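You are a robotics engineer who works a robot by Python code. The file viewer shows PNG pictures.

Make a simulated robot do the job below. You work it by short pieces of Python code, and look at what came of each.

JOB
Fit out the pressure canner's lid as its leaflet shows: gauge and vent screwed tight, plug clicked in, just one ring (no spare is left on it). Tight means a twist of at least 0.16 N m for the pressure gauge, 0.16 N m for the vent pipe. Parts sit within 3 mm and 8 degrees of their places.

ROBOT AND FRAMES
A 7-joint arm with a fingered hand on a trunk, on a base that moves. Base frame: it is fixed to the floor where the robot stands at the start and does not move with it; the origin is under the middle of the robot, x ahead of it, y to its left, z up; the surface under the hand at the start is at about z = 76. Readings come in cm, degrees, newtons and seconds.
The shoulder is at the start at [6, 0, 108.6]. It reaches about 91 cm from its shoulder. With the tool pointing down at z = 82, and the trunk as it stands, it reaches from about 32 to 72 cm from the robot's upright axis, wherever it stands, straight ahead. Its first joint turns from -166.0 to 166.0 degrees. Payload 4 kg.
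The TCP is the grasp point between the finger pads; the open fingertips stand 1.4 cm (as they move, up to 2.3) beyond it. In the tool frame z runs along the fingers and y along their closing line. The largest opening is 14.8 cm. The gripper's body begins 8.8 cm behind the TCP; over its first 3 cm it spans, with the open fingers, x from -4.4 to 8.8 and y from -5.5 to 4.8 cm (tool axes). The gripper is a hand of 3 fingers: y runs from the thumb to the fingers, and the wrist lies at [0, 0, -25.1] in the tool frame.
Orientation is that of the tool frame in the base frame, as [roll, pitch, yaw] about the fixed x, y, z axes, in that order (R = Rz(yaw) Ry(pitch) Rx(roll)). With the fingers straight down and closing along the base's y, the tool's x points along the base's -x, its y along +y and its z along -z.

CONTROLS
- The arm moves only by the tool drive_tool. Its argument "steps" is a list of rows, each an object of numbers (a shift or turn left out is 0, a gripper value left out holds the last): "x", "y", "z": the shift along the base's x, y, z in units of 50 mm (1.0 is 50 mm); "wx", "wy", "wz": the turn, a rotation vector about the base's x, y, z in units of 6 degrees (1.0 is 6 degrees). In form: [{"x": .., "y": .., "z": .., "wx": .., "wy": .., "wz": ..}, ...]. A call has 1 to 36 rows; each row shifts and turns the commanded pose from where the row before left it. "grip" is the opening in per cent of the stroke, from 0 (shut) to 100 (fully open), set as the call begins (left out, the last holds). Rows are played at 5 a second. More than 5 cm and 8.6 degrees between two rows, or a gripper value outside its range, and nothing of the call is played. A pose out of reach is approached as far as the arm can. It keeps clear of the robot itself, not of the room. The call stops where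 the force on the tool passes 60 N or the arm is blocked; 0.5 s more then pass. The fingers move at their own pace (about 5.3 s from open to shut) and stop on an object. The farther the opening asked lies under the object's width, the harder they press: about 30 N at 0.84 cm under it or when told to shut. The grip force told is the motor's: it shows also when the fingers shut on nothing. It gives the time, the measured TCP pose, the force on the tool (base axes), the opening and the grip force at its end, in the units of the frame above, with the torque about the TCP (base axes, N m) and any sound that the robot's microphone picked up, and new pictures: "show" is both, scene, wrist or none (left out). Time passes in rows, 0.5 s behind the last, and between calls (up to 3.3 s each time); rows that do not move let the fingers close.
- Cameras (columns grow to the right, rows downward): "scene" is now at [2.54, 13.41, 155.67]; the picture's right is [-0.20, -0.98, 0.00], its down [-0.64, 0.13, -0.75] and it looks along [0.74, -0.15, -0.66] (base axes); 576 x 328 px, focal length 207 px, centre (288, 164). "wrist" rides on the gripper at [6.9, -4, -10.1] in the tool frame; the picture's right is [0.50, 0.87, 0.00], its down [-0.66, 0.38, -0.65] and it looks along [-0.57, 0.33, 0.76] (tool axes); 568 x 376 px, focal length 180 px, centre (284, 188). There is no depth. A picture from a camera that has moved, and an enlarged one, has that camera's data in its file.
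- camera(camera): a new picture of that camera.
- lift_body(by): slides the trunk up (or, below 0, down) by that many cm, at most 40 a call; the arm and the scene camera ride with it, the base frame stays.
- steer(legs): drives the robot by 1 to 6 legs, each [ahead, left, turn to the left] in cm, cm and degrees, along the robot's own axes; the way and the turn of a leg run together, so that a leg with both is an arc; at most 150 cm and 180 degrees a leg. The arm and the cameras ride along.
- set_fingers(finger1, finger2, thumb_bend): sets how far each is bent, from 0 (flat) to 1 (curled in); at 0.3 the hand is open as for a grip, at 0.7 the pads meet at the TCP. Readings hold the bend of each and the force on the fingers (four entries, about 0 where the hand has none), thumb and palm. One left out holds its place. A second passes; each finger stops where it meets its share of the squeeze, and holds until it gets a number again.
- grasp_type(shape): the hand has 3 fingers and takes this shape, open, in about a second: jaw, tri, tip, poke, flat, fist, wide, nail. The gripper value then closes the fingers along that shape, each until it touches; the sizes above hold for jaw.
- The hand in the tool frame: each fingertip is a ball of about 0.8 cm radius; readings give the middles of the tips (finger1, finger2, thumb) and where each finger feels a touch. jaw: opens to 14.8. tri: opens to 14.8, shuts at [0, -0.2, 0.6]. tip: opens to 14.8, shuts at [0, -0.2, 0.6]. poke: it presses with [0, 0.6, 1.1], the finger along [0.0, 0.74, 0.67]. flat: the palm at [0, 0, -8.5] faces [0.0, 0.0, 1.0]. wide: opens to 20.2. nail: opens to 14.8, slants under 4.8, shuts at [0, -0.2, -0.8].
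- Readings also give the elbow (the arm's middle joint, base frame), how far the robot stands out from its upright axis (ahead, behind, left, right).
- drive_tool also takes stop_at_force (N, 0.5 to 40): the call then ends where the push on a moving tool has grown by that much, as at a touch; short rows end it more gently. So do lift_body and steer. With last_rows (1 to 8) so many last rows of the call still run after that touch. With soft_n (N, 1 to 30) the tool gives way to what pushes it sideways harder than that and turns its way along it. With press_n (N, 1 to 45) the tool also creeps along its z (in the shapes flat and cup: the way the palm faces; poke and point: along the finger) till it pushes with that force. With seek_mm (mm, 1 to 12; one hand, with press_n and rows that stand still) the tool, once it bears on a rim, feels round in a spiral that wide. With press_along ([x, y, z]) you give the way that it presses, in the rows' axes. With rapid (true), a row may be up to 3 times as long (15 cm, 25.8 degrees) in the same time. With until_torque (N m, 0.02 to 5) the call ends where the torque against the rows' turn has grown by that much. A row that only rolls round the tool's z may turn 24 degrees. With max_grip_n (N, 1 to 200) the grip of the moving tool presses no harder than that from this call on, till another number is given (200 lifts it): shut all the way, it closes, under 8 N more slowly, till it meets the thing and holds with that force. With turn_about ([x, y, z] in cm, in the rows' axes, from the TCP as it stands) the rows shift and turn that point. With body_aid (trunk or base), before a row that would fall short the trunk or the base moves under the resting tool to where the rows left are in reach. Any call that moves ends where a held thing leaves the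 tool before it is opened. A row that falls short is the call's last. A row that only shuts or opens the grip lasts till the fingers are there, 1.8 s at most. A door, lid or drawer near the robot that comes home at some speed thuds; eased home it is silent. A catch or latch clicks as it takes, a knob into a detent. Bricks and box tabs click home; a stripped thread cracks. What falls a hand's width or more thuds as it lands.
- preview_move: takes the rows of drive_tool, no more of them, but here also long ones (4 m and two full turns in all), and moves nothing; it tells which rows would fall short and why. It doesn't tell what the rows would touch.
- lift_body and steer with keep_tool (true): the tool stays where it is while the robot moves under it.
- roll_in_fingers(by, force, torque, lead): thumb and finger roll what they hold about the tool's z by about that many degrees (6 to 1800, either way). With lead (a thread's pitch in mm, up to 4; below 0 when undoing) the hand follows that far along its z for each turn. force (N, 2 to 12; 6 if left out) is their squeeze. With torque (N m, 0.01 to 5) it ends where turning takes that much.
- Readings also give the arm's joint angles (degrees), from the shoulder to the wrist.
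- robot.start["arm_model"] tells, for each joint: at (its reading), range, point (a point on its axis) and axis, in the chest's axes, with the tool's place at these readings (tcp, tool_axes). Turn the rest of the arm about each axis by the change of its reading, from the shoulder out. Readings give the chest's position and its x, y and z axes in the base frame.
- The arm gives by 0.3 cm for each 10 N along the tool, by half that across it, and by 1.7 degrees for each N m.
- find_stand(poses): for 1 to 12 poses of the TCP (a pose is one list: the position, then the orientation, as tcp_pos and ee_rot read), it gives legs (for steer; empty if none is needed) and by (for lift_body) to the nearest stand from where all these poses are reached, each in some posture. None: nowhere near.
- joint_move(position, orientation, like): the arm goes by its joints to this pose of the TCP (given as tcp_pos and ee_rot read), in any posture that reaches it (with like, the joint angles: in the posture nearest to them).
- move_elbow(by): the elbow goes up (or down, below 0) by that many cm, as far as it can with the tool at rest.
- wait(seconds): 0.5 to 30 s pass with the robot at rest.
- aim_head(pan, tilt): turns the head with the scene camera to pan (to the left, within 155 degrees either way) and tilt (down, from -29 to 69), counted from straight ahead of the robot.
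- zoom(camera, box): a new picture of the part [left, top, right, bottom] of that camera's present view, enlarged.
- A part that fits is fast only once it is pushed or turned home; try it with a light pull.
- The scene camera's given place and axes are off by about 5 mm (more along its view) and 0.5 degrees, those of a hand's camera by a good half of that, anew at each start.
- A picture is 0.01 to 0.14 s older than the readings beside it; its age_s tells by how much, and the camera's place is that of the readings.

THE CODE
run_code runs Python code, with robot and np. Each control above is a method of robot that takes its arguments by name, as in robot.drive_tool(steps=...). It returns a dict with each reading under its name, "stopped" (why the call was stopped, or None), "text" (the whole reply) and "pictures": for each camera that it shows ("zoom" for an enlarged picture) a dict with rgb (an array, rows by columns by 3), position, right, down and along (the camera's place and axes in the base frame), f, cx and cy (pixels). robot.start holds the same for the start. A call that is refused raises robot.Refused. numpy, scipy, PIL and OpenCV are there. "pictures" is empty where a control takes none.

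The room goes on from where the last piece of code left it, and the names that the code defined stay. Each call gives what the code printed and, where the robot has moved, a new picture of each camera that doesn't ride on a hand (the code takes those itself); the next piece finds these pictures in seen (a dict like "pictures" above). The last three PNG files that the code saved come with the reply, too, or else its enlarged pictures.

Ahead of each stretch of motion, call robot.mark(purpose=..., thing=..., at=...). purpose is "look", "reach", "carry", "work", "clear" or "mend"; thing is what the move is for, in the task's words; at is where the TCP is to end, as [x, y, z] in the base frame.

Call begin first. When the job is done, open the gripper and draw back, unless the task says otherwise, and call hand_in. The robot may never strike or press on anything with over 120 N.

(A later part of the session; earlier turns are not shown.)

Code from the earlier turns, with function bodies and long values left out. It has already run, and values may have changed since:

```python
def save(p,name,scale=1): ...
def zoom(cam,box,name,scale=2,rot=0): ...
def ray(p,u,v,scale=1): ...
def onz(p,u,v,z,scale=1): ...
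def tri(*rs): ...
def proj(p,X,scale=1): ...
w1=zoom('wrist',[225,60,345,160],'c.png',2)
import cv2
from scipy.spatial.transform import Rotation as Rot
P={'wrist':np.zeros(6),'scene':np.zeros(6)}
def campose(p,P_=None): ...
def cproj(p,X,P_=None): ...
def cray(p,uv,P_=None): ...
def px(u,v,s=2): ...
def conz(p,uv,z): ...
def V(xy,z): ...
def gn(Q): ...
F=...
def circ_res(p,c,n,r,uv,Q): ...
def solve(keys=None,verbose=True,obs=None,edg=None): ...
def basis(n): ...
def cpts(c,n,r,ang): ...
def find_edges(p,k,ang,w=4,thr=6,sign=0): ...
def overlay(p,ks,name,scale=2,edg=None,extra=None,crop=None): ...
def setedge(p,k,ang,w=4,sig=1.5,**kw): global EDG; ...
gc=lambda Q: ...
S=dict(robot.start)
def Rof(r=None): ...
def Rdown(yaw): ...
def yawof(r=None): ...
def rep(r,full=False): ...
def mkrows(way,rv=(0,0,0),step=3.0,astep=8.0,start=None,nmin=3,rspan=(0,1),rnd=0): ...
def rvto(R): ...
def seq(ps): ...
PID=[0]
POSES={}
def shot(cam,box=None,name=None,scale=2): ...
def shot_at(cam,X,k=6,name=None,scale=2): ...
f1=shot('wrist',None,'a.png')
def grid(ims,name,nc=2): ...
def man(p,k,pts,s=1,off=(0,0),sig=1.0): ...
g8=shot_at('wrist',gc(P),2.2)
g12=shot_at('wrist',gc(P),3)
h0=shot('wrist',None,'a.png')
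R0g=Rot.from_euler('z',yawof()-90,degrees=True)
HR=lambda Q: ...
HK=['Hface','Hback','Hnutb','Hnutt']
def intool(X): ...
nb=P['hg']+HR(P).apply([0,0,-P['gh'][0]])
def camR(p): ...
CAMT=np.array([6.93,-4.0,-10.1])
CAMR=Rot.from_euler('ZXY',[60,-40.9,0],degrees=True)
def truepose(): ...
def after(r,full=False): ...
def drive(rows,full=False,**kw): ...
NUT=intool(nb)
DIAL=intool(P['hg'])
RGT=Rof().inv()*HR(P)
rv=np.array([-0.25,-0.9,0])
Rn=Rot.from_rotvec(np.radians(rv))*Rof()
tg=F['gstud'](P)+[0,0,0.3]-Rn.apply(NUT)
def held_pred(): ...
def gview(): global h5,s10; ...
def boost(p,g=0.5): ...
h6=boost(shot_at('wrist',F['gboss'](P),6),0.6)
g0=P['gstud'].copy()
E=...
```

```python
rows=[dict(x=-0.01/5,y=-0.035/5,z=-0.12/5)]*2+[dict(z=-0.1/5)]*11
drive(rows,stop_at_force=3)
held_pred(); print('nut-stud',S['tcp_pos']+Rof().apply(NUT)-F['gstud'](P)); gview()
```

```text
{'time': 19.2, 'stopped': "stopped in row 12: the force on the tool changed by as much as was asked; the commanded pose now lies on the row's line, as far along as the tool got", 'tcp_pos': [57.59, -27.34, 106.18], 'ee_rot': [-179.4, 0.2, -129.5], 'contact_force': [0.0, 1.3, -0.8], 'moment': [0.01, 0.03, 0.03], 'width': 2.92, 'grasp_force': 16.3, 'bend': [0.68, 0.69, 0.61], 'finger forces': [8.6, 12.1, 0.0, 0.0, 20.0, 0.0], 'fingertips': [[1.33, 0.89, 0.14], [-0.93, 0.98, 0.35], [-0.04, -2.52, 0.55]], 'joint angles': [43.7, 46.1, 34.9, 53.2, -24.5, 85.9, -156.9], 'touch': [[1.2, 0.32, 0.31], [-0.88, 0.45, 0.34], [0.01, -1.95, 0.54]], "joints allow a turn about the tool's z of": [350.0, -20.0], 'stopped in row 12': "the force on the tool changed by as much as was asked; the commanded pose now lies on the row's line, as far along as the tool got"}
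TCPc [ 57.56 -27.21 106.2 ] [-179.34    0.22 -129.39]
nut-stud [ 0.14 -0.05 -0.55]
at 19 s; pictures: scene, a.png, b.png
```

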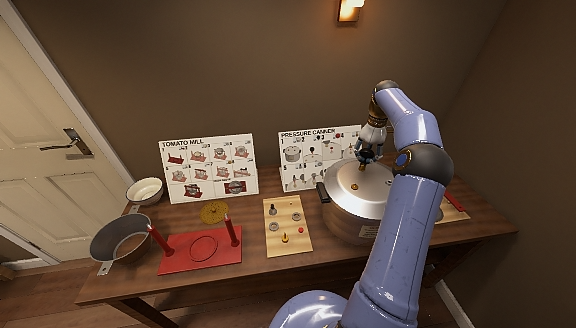

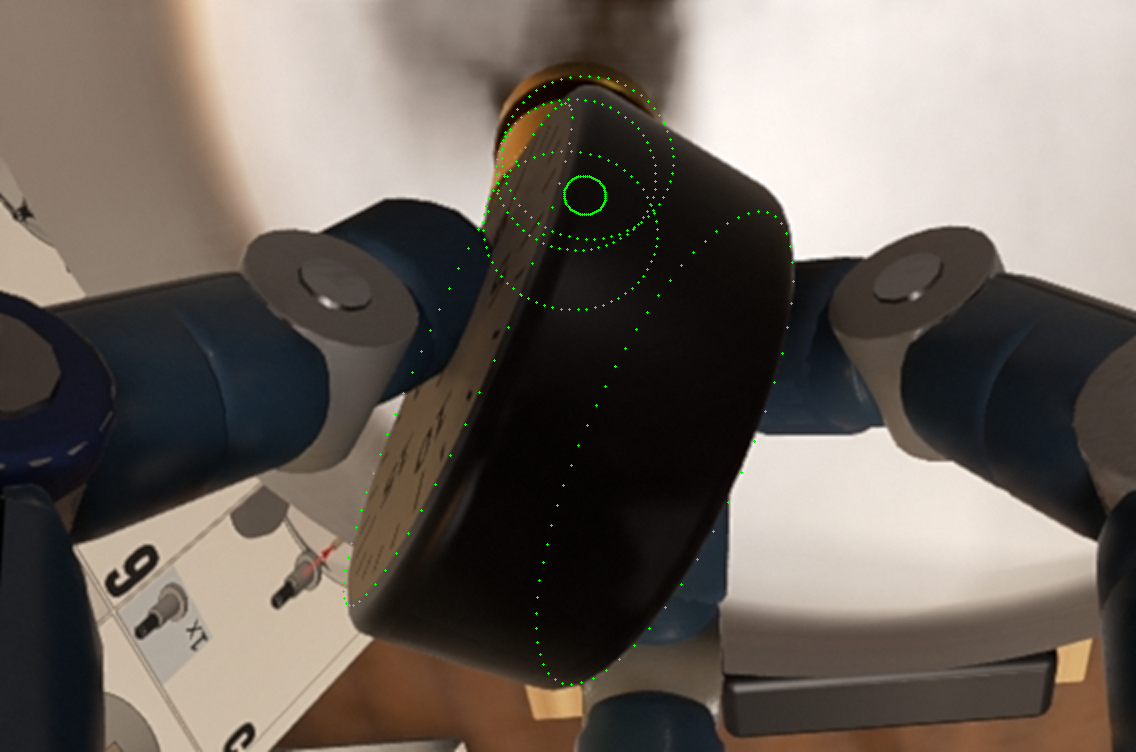

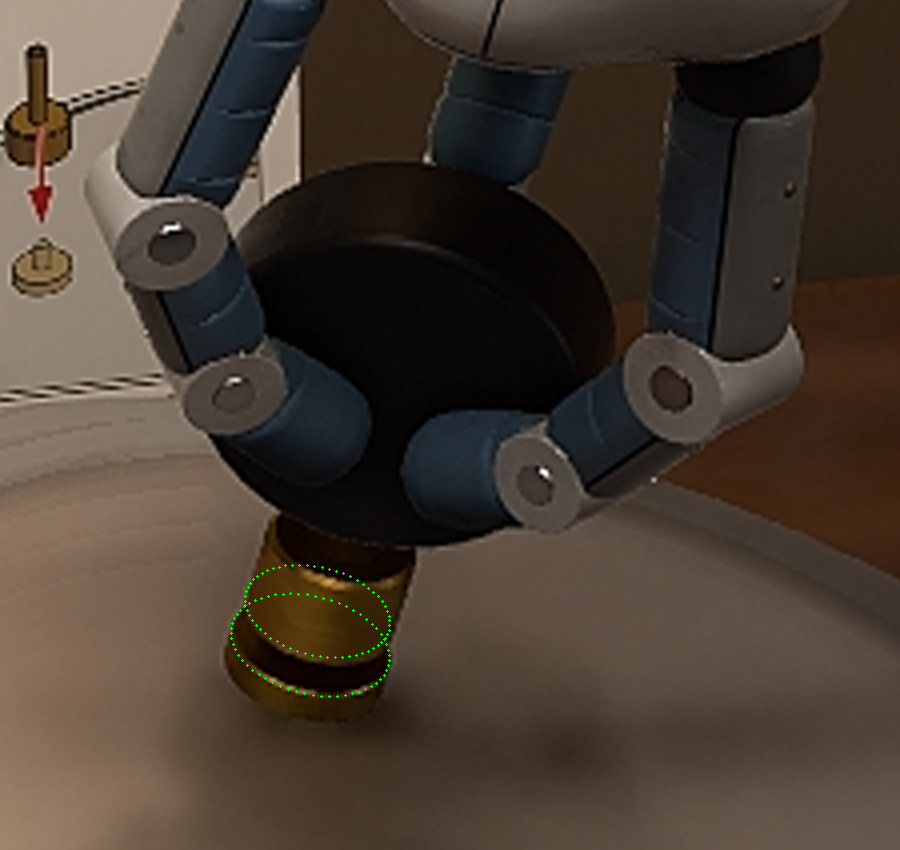

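```python
robot.mark(purpose='work',thing='pressure gauge',at=[58.1,-27.7,105.7])
AX=np.array([-0.02,-0.80,0.3])
def turn(deg,step,ax=None,**kw):
    n=int(np.ceil(abs(deg)/step)); rows=[dict(wz=deg/n/6)]*n
    return drive(rows,turn_about=[float(v) for v in Rof().apply(AX if ax is None else ax)],**kw)
r=turn(-150,8.4,press_n=3,until_torque=0.22,full=True)
held_pred(); print('nut-stud',S['tcp_pos']+Rof().apply(NUT)-F['gstud'](P)); gview()
```

```text
time: 23.2
tcp_pos: [58.96, -27.81, 106.06]
ee_rot: [-179.2, 0.3, 80.3]
contact_force: [3.1, 3.1, 1.9]
moment: [0.05, 0.03, 0.03]
width: 3.01
grasp_force: 16.0
shape: jaw
bend: [0.67, 0.69, 0.61]
finger forces: [9.2, 13.2, 0.0, 0.0, 19.5, 0.0]
fingertips: [[1.33, 0.89, 0.14], [-0.89, 1.02, 0.18], [-0.04, -2.52, 0.55]]
touch: [[1.28, 0.38, 0.39], [-0.86, 0.5, 0.39], [-0.05, -1.98, 0.61]]
joint angles: [29.9, 49.1, 6.4, 41.9, -5.3, 89.8, -15.9]
elbow: [30.48, -13.67, 128.0]
joints allow a turn about the tool's z of: [200.0, -160.0]
trunk travel left (down, up): [-52.2, 6.8]
robot x, y, heading: [0.14, 0.15, -0.1]
stands out: [64.5, 28.5, 32.4, 33.7]
chest position: [-0.1, -0.02, 108.61]
chest axes: [[1.0, 0.0, -0.0002], [0.0, 1.0, -0.0005], [0.0002, 0.0005, 1.0]]
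head pan, tilt: [-11.3, 41.0]
TCPc [ 59.12 -27.9  106.04] [-179.32    0.22   80.26]
nut-stud [ 0.2  -0.14 -0.71]
at 23 s; pictures: scene, a.png, b.png
```

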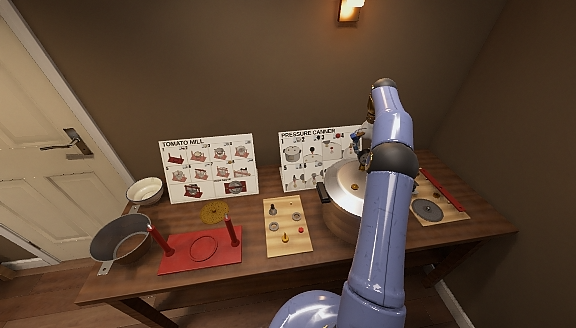

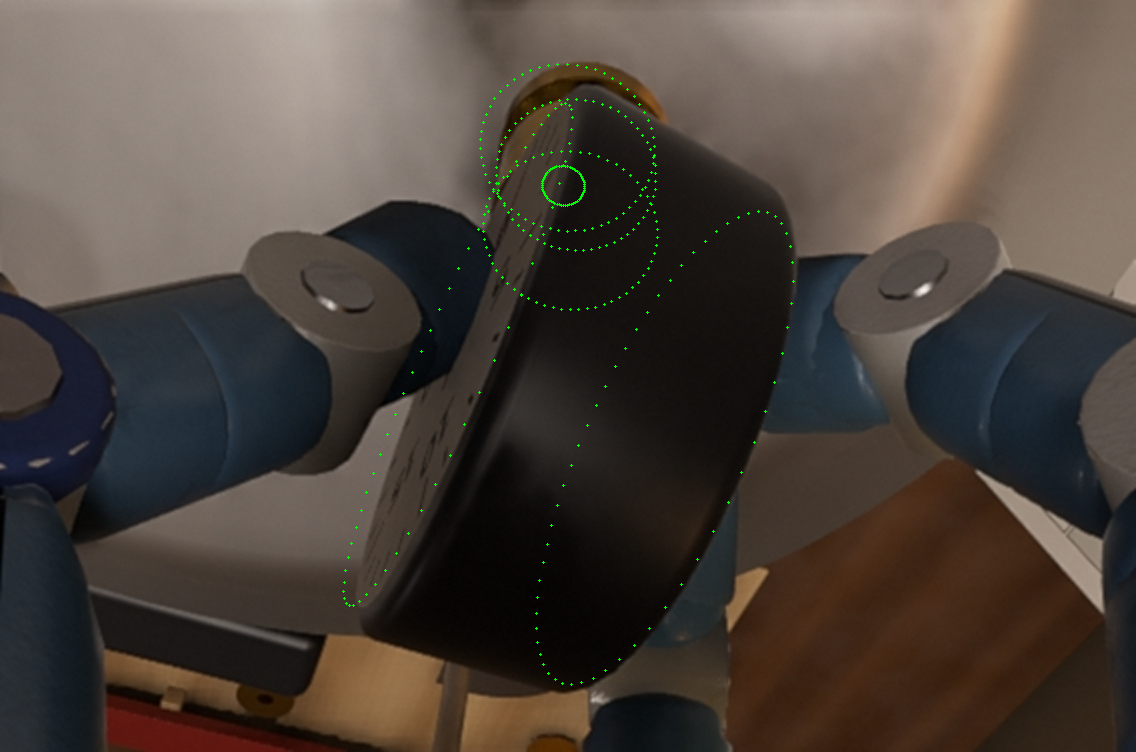

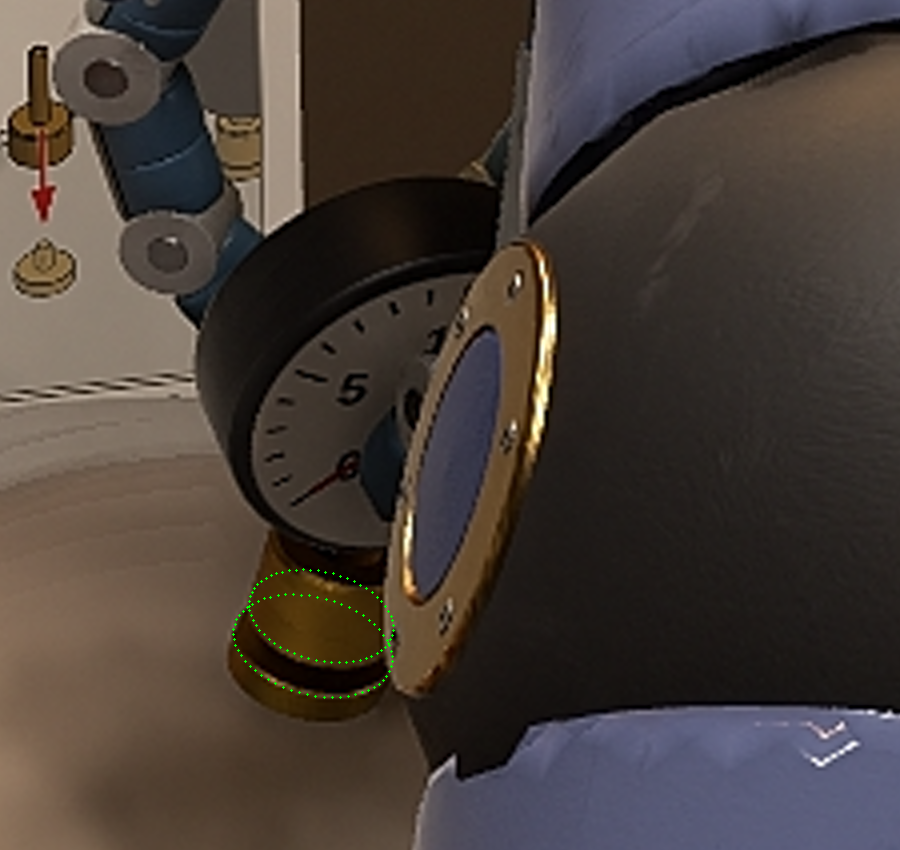

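```python
AX=np.array([0.0,-0.77,0.3])
def turn(deg,step,ax=None,shift=(0,0,0),**kw):
    n=int(np.ceil(abs(deg)/step)); rows=[dict(wz=deg/n/6,x=shift[0]/5/n,y=shift[1]/5/n,z=shift[2]/5/n)]*n
    return drive(rows,turn_about=[float(v) for v in Rof().apply(AX if ax is None else ax)],**kw)
sA=s10
r=turn(-184,8.4,shift=(0.03,0.03,0),press_n=3,until_torque=0.22)
held_pred(); print('nut-stud',S['tcp_pos']+Rof().apply(NUT)-F['gstud'](P)); gview()
```

```text
{'time': 28.0, 'stopped': None, 'tcp_pos': [57.25, -27.78, 105.89], 'ee_rot': [-178.9, 0.3, -103.4], 'contact_force': [-0.2, 2.2, 0.9], 'moment': [0.0, 0.02, 0.02], 'width': 2.96, 'grasp_force': 15.8, 'bend': [0.68, 0.69, 0.61], 'finger forces': [8.5, 12.1, 0.0, 0.1, 20.5, 0.0], 'fingertips': [[1.21, 0.74, 0.23], [-0.85, 0.9, 0.32], [-0.04, -2.52, 0.55]], 'joint angles': [16.5, 44.6, -26.3, 53.6, 18.9, 84.4, 155.8], 'touch': [[1.26, 0.31, 0.34], [-0.9, 0.33, 0.48], [0.0, -2.12, 0.6]], "joints allow a turn about the tool's z of": [20.0, -350.0]}
TCPc [ 57.38 -27.66 105.93] [-178.89    0.29 -103.38]
nut-stud [ 0.15 -0.16 -0.81]
at 28 s; pictures: scene, a.png, b.png
```

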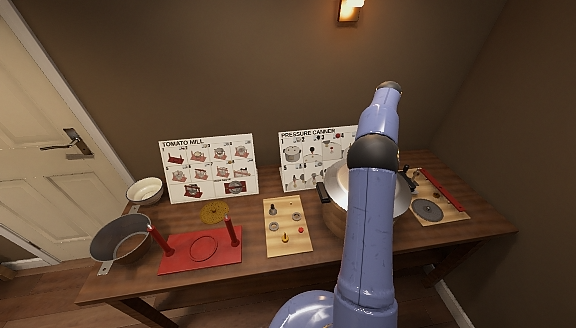

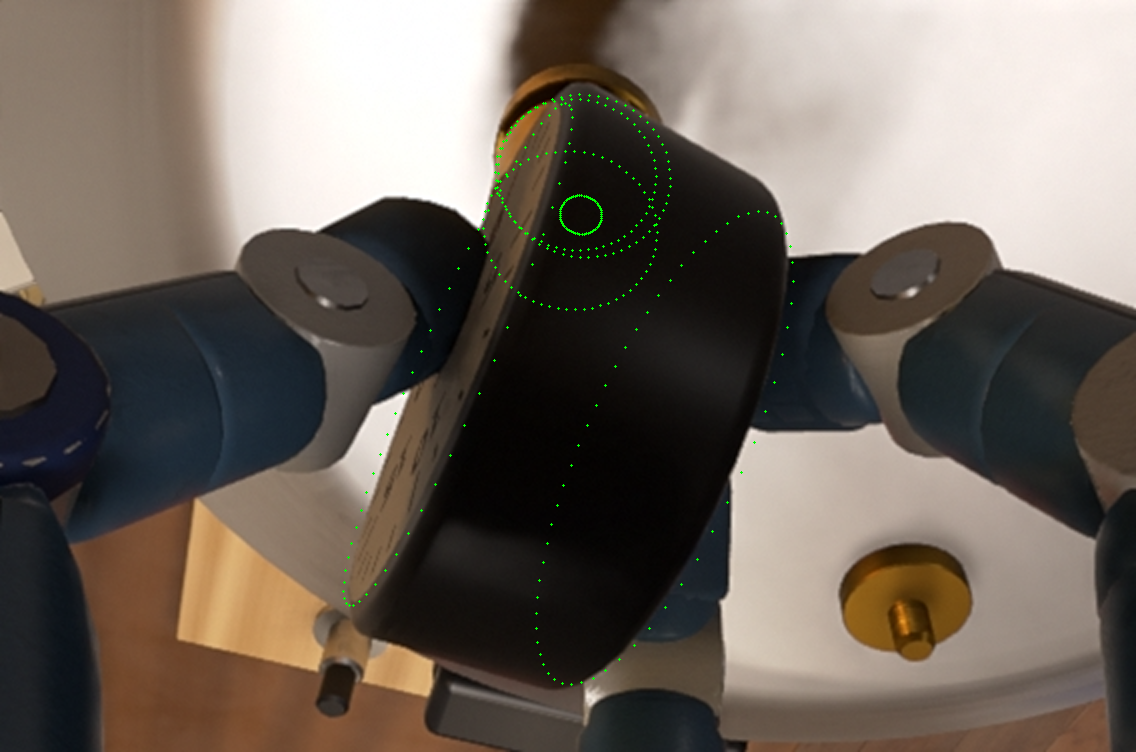

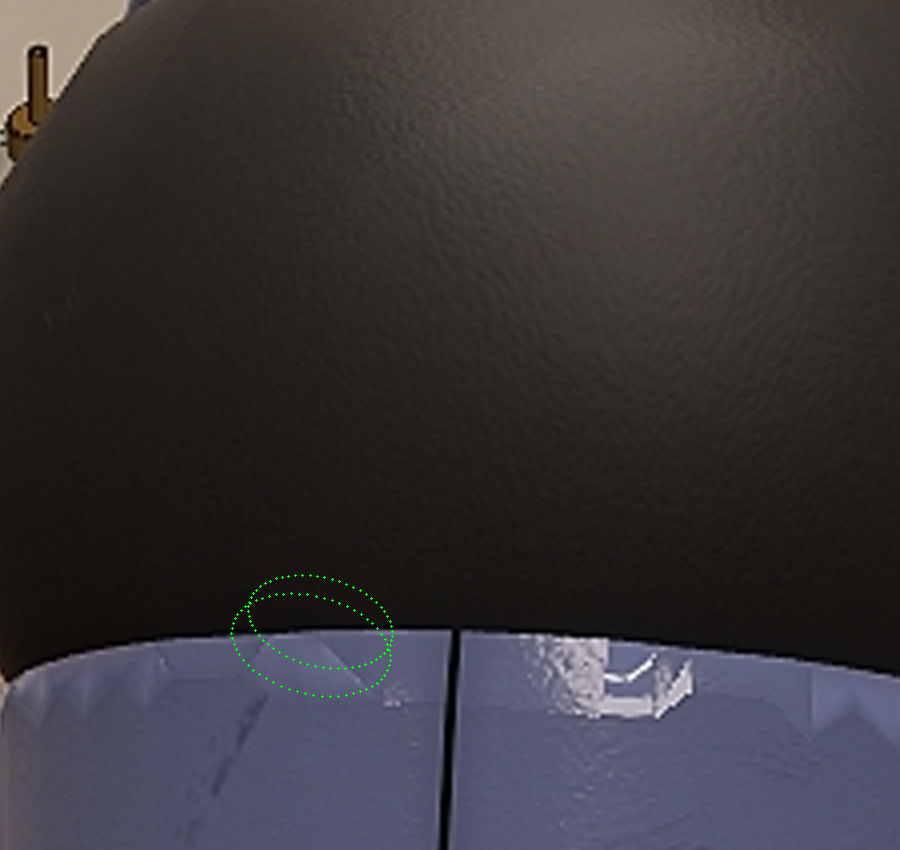

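```python
v1=shot_at('wrist',F['vstud'](P),6); v2=boost(shot_at('wrist',F['gboss'](P),6),0.6)
overlay(v1,['vbossc','vstudc'],'a.png'); overlay(v2,['gbossc','Hnutb'],'b.png')
def arcrows(deg,n,ax_tool,R0=None,dz=0):
    a=(Rof() if R0 is None else R0).apply(ax_tool); a[2]=0; rows=[]
    for i in range(n):
        a1=Rot.from_euler('z',deg*i/n,degrees=True).apply(a); a2=Rot.from_euler('z',deg*(i+1)/n,degrees=True).apply(a); d=a1-a2
        rows.append(dict(x=d[0]/5,y=d[1]/5,z=dz/n/5,wz=deg/n/6))
    return rows
for a in (350,355,360,365): print(a,robot.preview_move(steps=arcrows(a,36,AX))['text'])
```

```text
350 every row is in reach
fingertips at the last pose, as now bent (base frame): [[56.2, -28.5, 105.7], [57.0, -26.4, 105.6], [59.7, -28.6, 105.3]]
355 every row is in reach
fingertips at the last pose, as now bent (base frame): [[56.3, -28.6, 105.7], [56.9, -26.5, 105.6], [59.8, -28.4, 105.3]]
360 every row is in reach
fingertips at the last pose, as now bent (base frame): [[56.3, -28.8, 105.7], [56.7, -26.6, 105.6], [59.8, -28.3, 105.3]]
365 every row is in reach
fingertips at the last pose, as now bent (base frame): [[56.4, -29.0, 105.7], [56.6, -26.8, 105.6], [59.9, -28.2, 105.3]]
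at 28 s; pictures: scene, a.png, b.png
```

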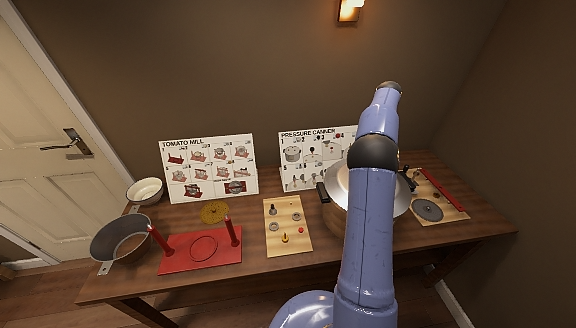

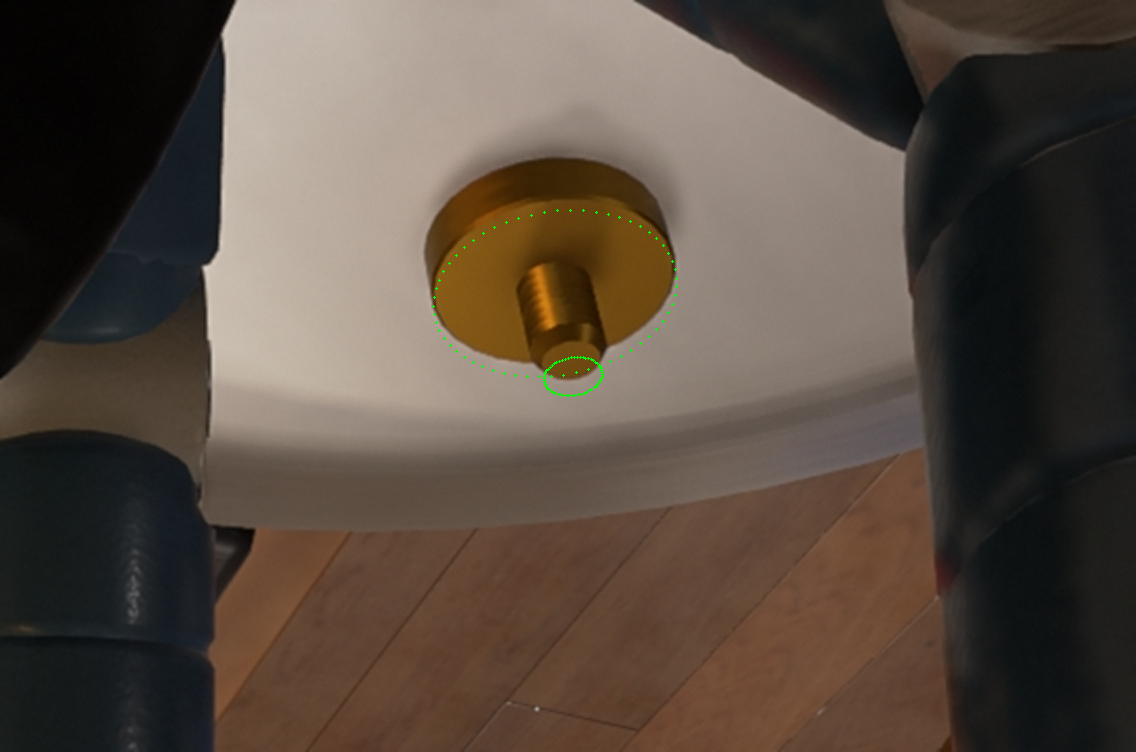

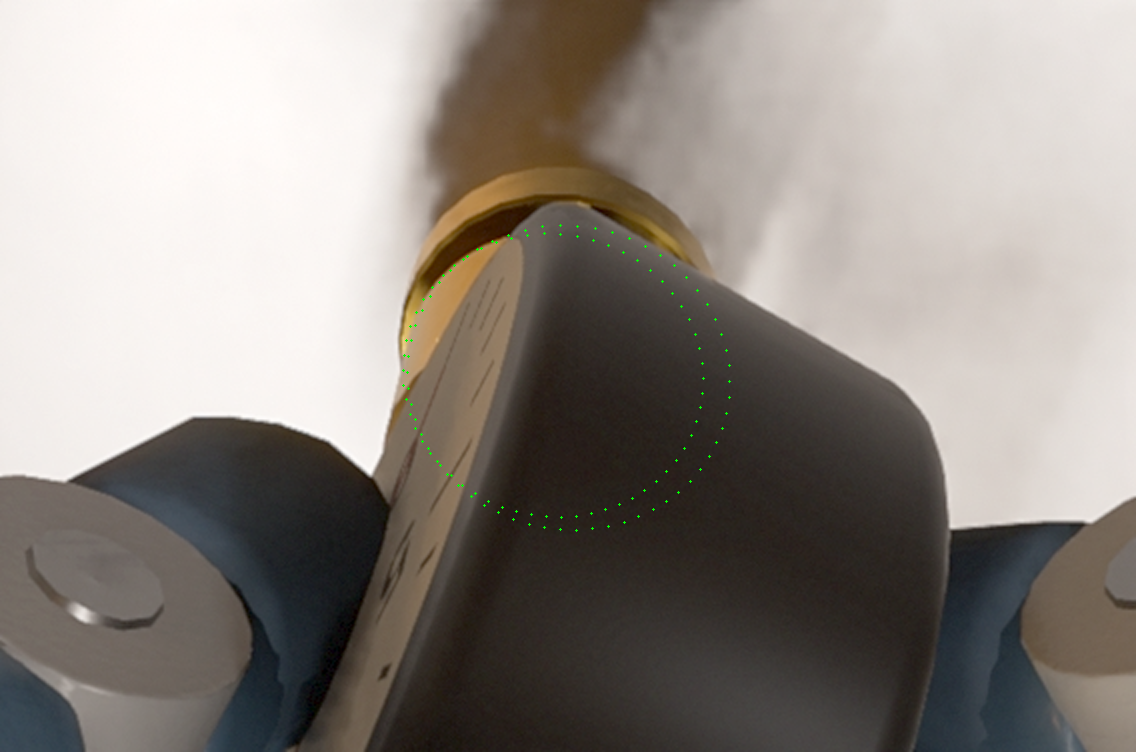

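```python
def rollrows(deg,step=20):
    z=-Rof().as_matrix()[:,2]
    for n in range(3,37):
        w=np.minimum(np.minimum(np.arange(1,n+1),np.arange(n,0,-1)),3).astype(float); w*=deg/w.sum()
        if np.abs(w).max()<=step: break
    return [dict(wx=float(z[0]*a/6),wy=float(z[1]*a/6),wz=float(z[2]*a/6)) for a in w]
drive([{}],grip=68)
print(S['width'])
if S['width']>9.0:
    drive(rollrows(360))
    held_pred(); gview()
```

```text
{'time': 29.8, 'stopped': None, 'tcp_pos': [57.44, -27.74, 105.74], 'ee_rot': [-179.1, 0.3, -103.3], 'contact_force': [-0.7, 0.4, -0.3], 'moment': [-0.02, -0.01, 0.01], 'width': 9.81, 'grasp_force': 0.0, 'bend': [0.43, 0.43, 0.44], 'finger forces': [0.0, 0.0, 0.0, 0.0, 0.0, 0.1], 'fingertips': [[4.96, 2.85, 0.62], [-4.96, 2.89, 0.53], [-0.04, -5.95, 0.54]], 'joint angles': [16.4, 44.5, -26.3, 53.9, 18.9, 84.1, 155.7], 'mean force': [-0.19, 0.41, 0.57], "joints allow a turn about the tool's z of": [20.0, -350.0]}
TCPc [ 57.46 -27.54 105.8 ] [-178.94    0.24 -103.27]
9.81
{'time': 34.3, 'stopped': None, 'tcp_pos': [57.35, -27.59, 105.9], 'ee_rot': [-178.9, 0.2, -103.3], 'contact_force': [0.7, 0.2, -0.2], 'moment': [-0.01, -0.02, 0.0], 'width': 9.83, 'grasp_force': 0.1, 'bend': [0.43, 0.43, 0.44], 'finger forces': [0.1, 0.1, 0.0, 0.0, 0.1, 0.0], 'fingertips': [[4.96, 2.85, 0.62], [-4.96, 2.89, 0.53], [-0.04, -5.95, 0.54]], 'joint angles': [54.8, 55.8, 67.2, 54.2, -49.7, 92.8, -172.9], "joints allow a turn about the tool's z of": [360.0, 0.0]}
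TCPc [ 57.3  -27.59 105.86] [-178.85    0.17 -103.42]
at 34 s; pictures: scene, a.png, b.png
```

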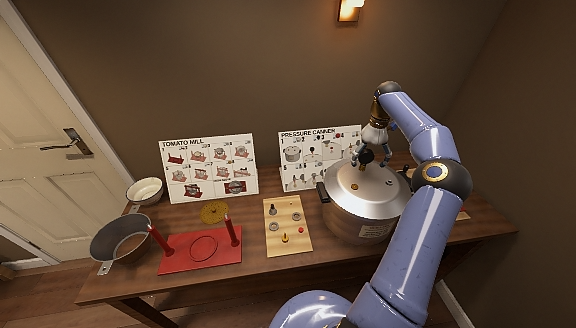

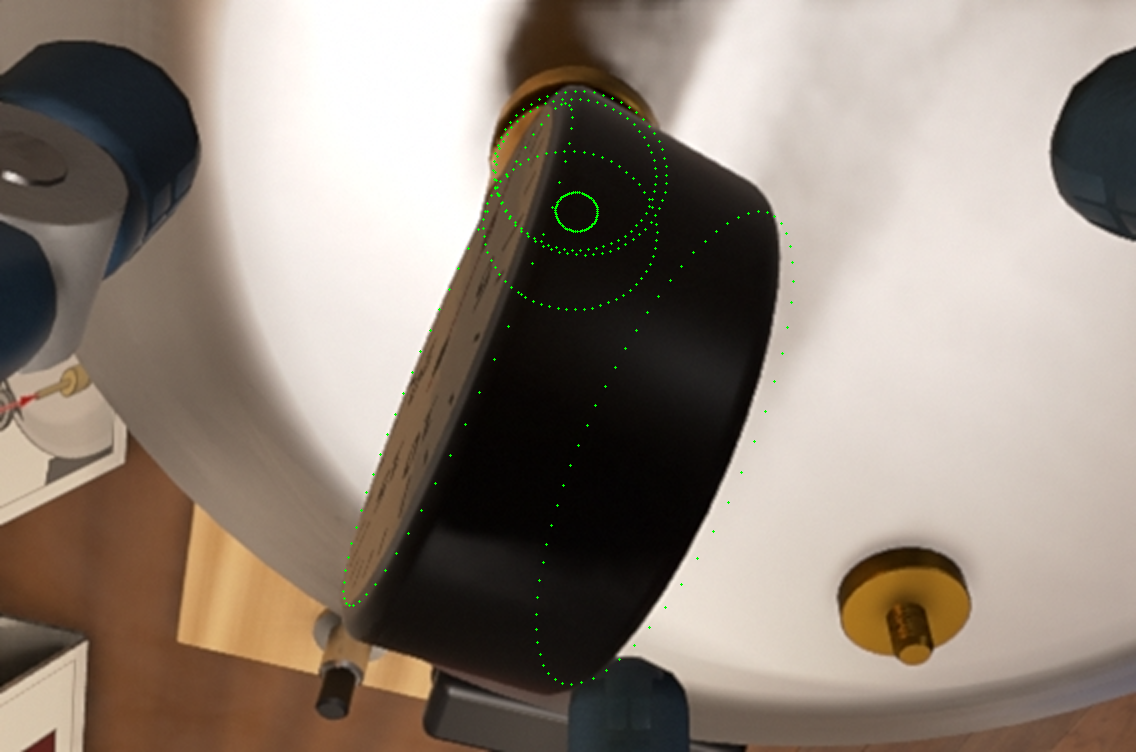

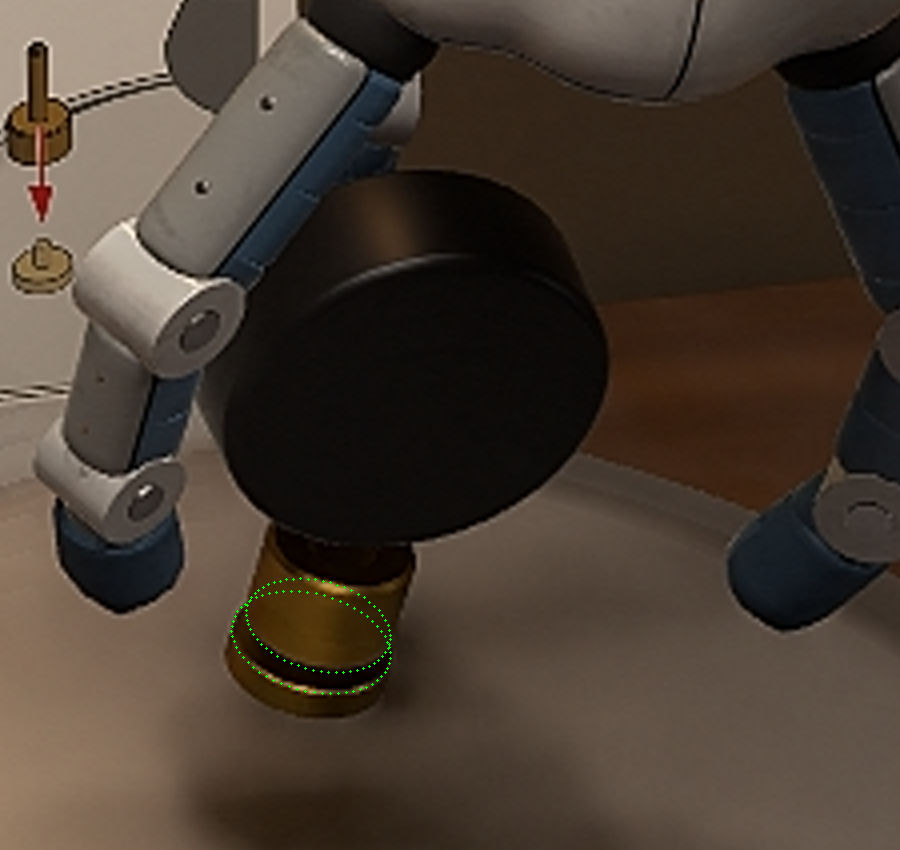

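```python
v3=shot_at('wrist',F['vstud'](P),6); v4=shot_at('wrist',F['hole'](P),6); sB=s10; s11=shot('scene',[335,150,431,205])
d=Rof().apply([0,-0.07,0]); rv=rvto(Rdown(yawof()))
drive([dict(x=d[0]/15,y=d[1]/15,wx=rv[0]/18,wy=rv[1]/18)]*3+[{}]*13,grip=0,max_grip_n=16)
AX=np.array([0.0,-0.79,0.3])
if S['grasp_force']>10:
    try: r=turn(-352,11,press_n=3,until_torque=0.2)
    except robot.Refused as e:
        print(e); r=turn(-176,8.4,press_n=3,until_torque=0.2)
        if not r['stopped']: r=turn(-176,8.4,press_n=3,until_torque=0.2)
held_pred(); gview()
```

```text
{'time': 38.0, 'stopped': None, 'tcp_pos': [57.38, -27.75, 105.82], 'ee_rot': [179.9, 0.3, -103.4], 'contact_force': [-2.4, 1.8, 0.0], 'moment': [0.04, 0.02, 0.03], 'width': 2.52, 'grasp_force': 0.0, 'bend': [0.64, 0.65, 0.6], 'finger forces': [0.2, 3.5, 0.0, 0.0, 1.0, 0.0], 'fingertips': [[1.68, 1.03, 0.58], [-1.25, 0.99, 0.72], [0.02, -2.85, 0.71]], 'joint angles': [53.8, 57.7, 69.5, 51.5, -52.5, 95.8, -172.9], 'mean force': [-0.34, 0.44, 0.08], 'touch': [None, [-1.24, 0.42, 0.81], [0.04, -2.14, 0.52]], "joints allow a turn about the tool's z of": [360.0, 0.0]}
TCPc [ 57.37 -27.68 105.94] [ 179.93    0.21 -103.39]
at 38 s; pictures: scene, a.png, b.png
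```

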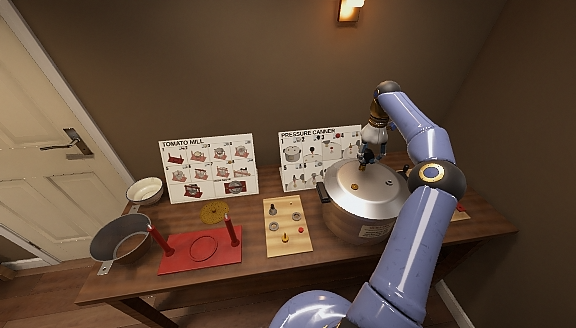

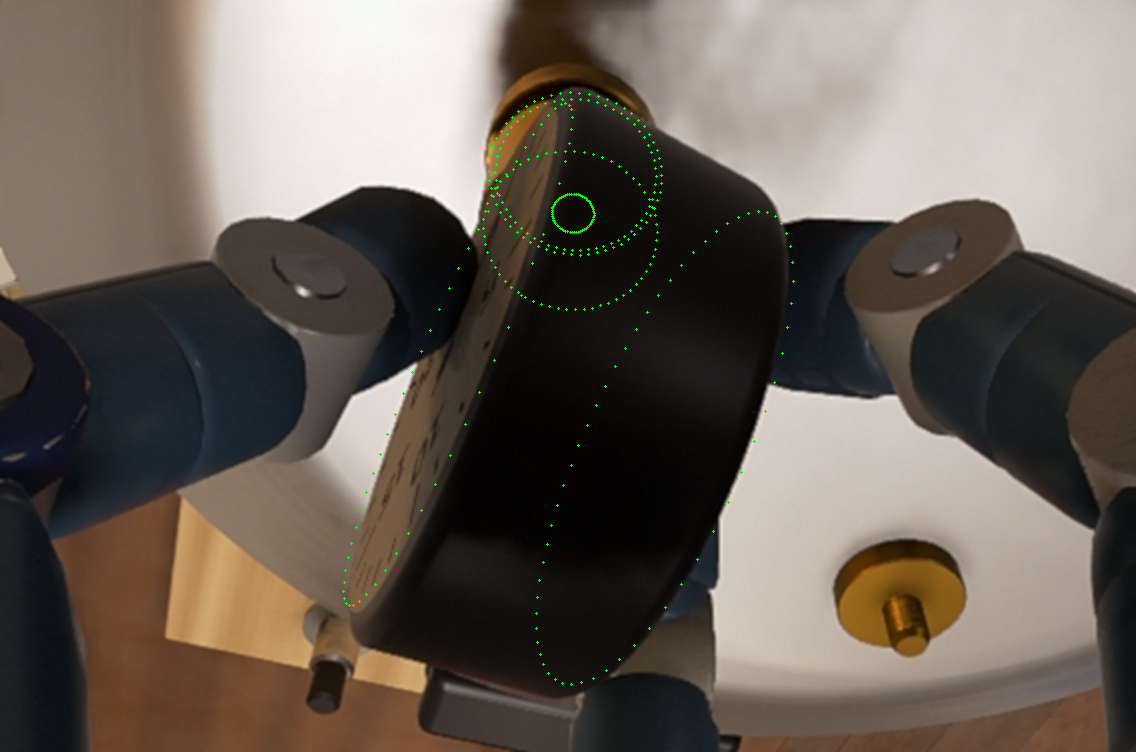

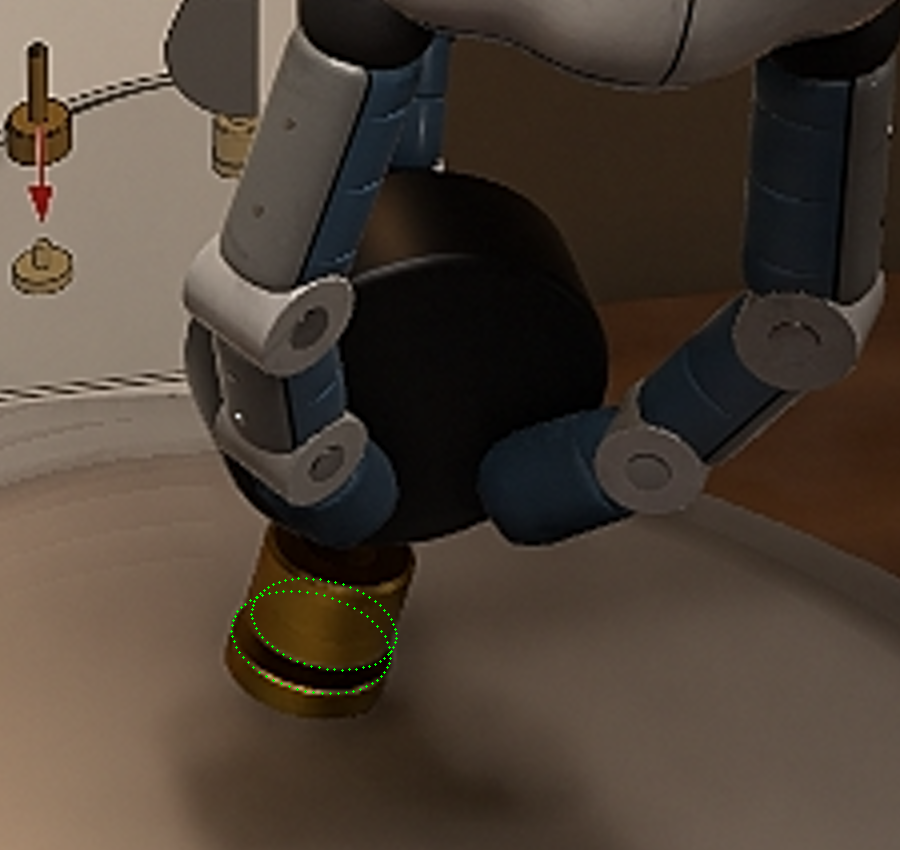

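```python
def turn(deg,step,ax=None,shift=(0,0,0),pre=0,**kw):
    n=int(np.ceil(abs(deg)/step)); rows=[{}]*pre+[dict(wz=deg/n/6,x=shift[0]/5/n,y=shift[1]/5/n,z=shift[2]/5/n)]*n
    return drive(rows,turn_about=[float(v) for v in Rof().apply(AX if ax is None else ax)],**kw)
try: r=turn(-352,11,pre=3,press_n=3,until_torque=0.2)
except robot.Refused as e:
    print(e); r=turn(-176,8.4,pre=3,press_n=3,until_torque=0.2)
    if not r['stopped']: r=turn(-176,8.4,press_n=3,until_torque=0.2)
held_pred(); gview()
```

```text
{'time': 45.6, 'stopped': None, 'tcp_pos': [57.14, -27.77, 105.52], 'ee_rot': [179.7, 0.3, -95.7], 'contact_force': [-5.4, 3.1, 1.7], 'moment': [0.03, -0.01, 0.02], 'width': 2.46, 'grasp_force': 16.0, 'bend': [0.69, 0.71, 0.59], 'finger forces': [12.4, 16.7, 0.0, 0.0, 20.4, 0.0], 'fingertips': [[1.06, 0.61, 0.42], [-0.25, 0.68, 0.45], [-0.01, -2.66, 0.5]], 'joint angles': [28.8, 43.9, 0.5, 52.1, -0.2, 84.3, 157.3], 'touch': [[0.98, 0.11, 0.38], [-0.23, 0.29, 0.51], [0.09, -2.27, 0.47]], "joints allow a turn about the tool's z of": [20.0, -350.0]}
TCPc [ 57.33 -27.63 105.51] [179.9    0.2  -95.66]
at 46 s; pictures: scene, a.png, b.png
```

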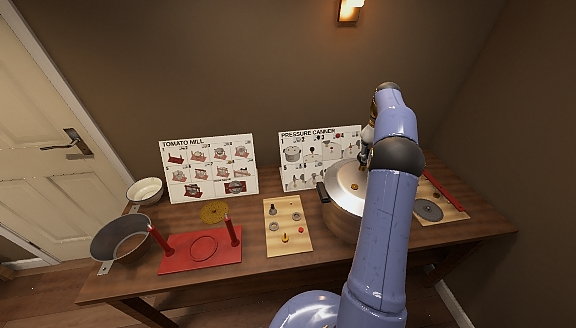

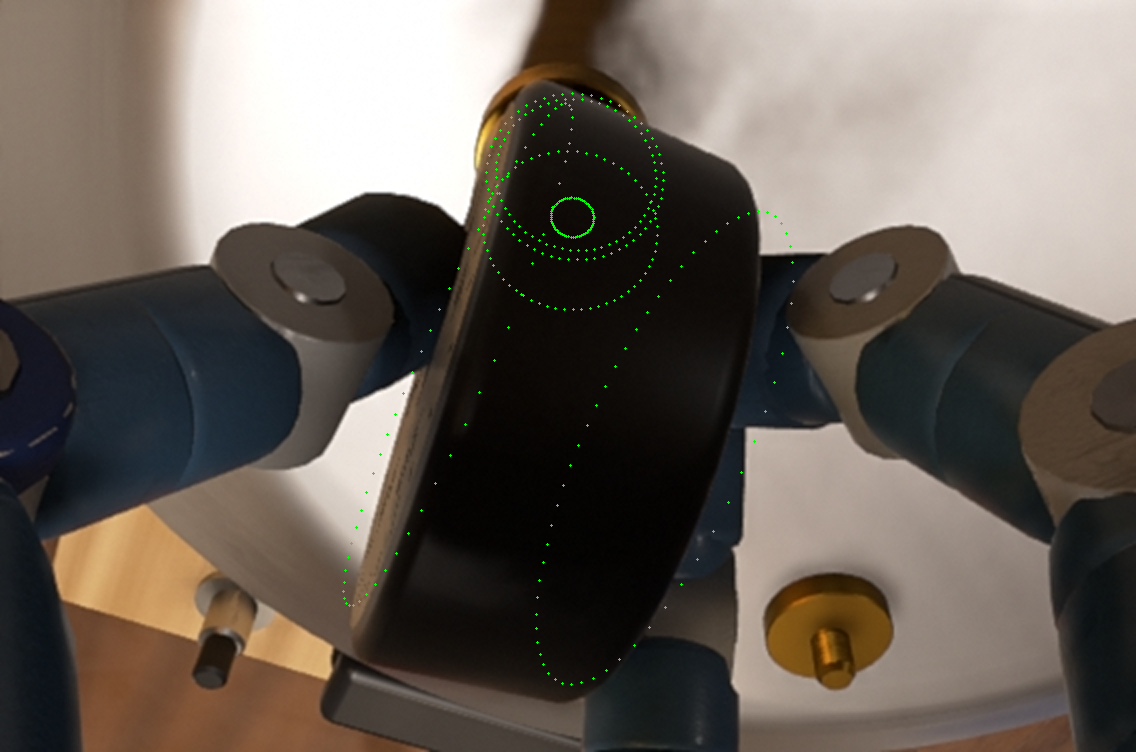

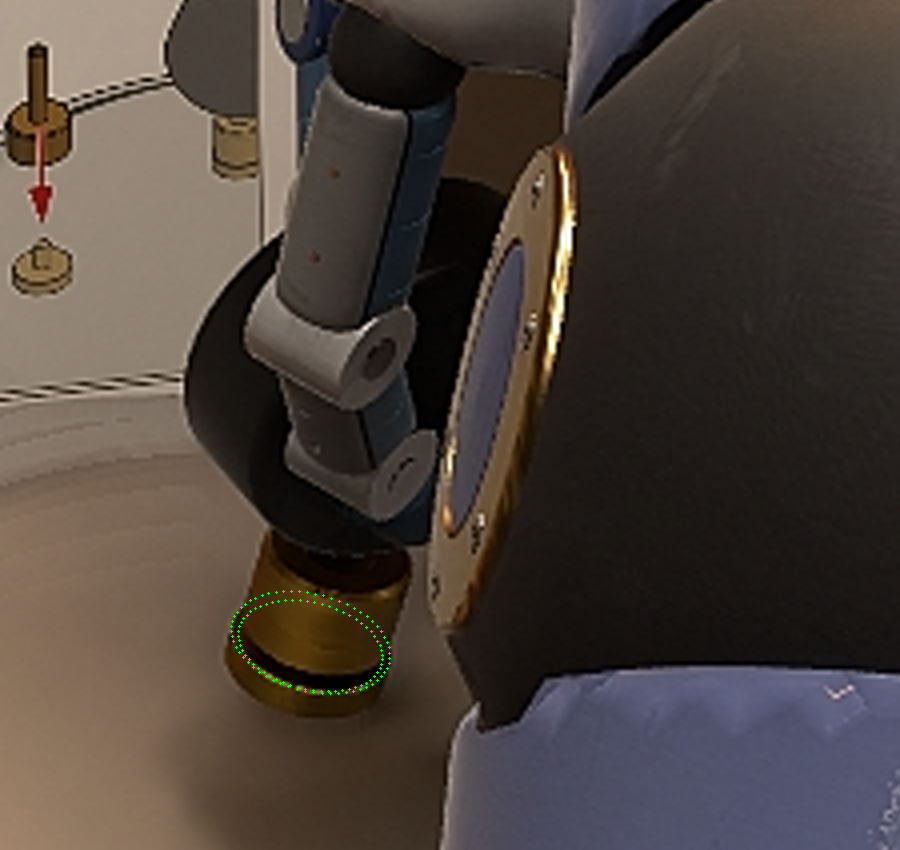

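```python
sC=s10
ims=[]
for p in (sA,sB,sC):
    u=cproj(p,F['gboss'](P)); x0,y0=int(u[0])-30,int(u[1])-40
    ims.append(cv2.resize(boost(p,0.6)['rgb'][y0:y0+65,x0:x0+60],None,fx=8,fy=8,interpolation=cv2.INTER_CUBIC))
grid(ims,'a.png',3)
for a in (-20,-30,-40,-50): print(a,robot.preview_move(steps=arcrows(a,6,AX))['text'].split('\n')[0])
```

```text
-20 every row is in reach
-30 every row is in reach
-40 every row is in reach
-50 would fall short: row 6 (row 6: joint 6, 7 at its end (1 is at the shoulder); short by 0.3 cm and 6.0 degrees; another posture of the arm reaches the last pose; with body_aid the robot looks for a place from which the rows are in reach)
at 46 s; pictures: scene, a.png
```

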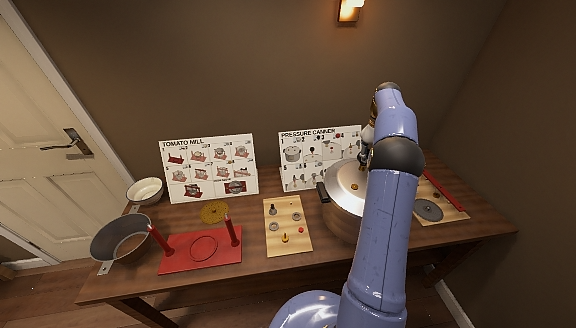

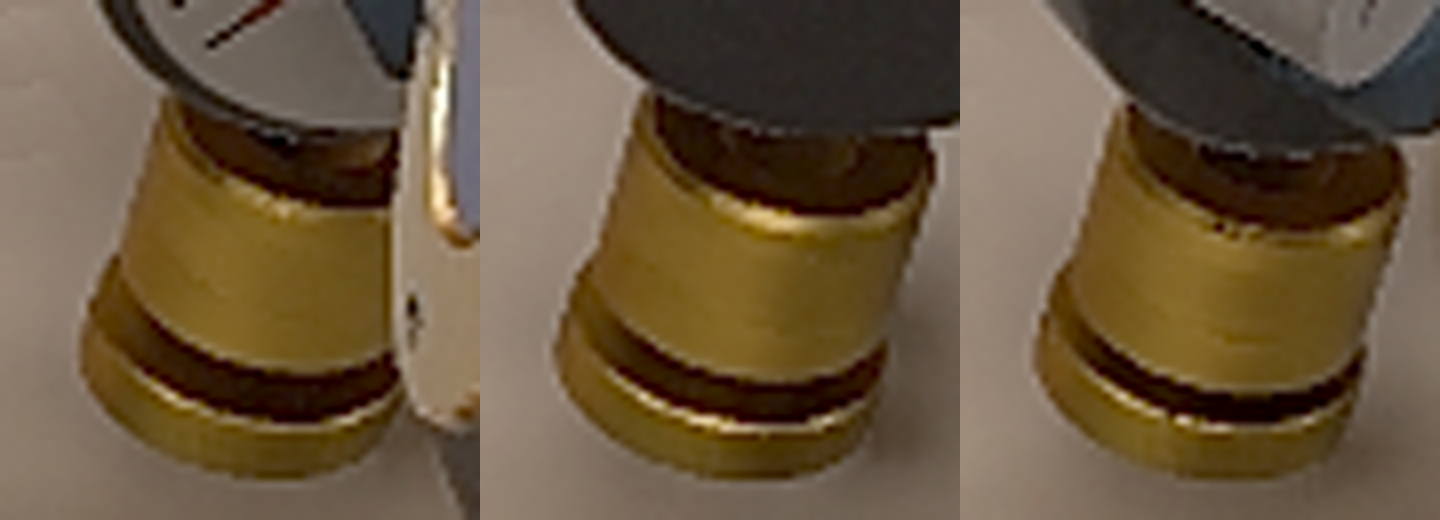

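```python
r=turn(-38,8,ax=[0,-0.92,0.3],until_torque=0.2)
drive([{}],grip=70)
held_pred(); gview()
```

```text
{'time': 46.9, 'stopped': None, 'tcp_pos': [57.45, -27.23, 105.51], 'ee_rot': [-180.0, 0.2, -133.8], 'contact_force': [-3.9, 5.6, 0.3], 'moment': [0.05, 0.01, 0.03], 'width': 2.46, 'grasp_force': 16.2, 'bend': [0.69, 0.71, 0.59], 'finger forces': [12.5, 16.9, 0.1, 0.0, 19.2, 0.0], 'fingertips': [[1.06, 0.61, 0.42], [-0.25, 0.68, 0.45], [-0.01, -2.66, 0.5]], 'joint angles': [1.7, 58.4, -71.4, 52.9, 54.4, 95.9, 172.5], 'touch': [[0.94, 0.07, 0.39], [-0.34, 0.31, 0.51], [0.12, -2.22, 0.46]], "joints allow a turn about the tool's z of": [0.0, -360.0]}
TCPc [ 57.53 -27.26 105.52] [ 179.92    0.17 -133.59]
{'time': 49.8, 'stopped': None, 'tcp_pos': [57.46, -27.21, 105.49], 'ee_rot': [179.9, 0.3, -133.9], 'contact_force': [0.5, -0.3, 0.0], 'moment': [0.0, 0.0, -0.01], 'width': 10.46, 'grasp_force': 0.0, 'bend': [0.42, 0.42, 0.41], 'finger forces': [0.0, 0.0, 0.0, 0.0, 0.1, 0.0], 'fingertips': [[5.04, 3.05, 0.64], [-5.2, 2.98, 0.62], [-0.11, -6.12, 0.59]], 'joint angles': [1.5, 58.2, -71.4, 53.2, 54.3, 95.9, 172.7], 'mean force': [-0.41, 0.45, 0.14], "joints allow a turn about the tool's z of": [0.0, -360.0]}
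TCPc [ 57.54 -27.23 105.51] [ 179.81    0.2  -133.76]
at 50 s; pictures: scene, a.png, b.png
```

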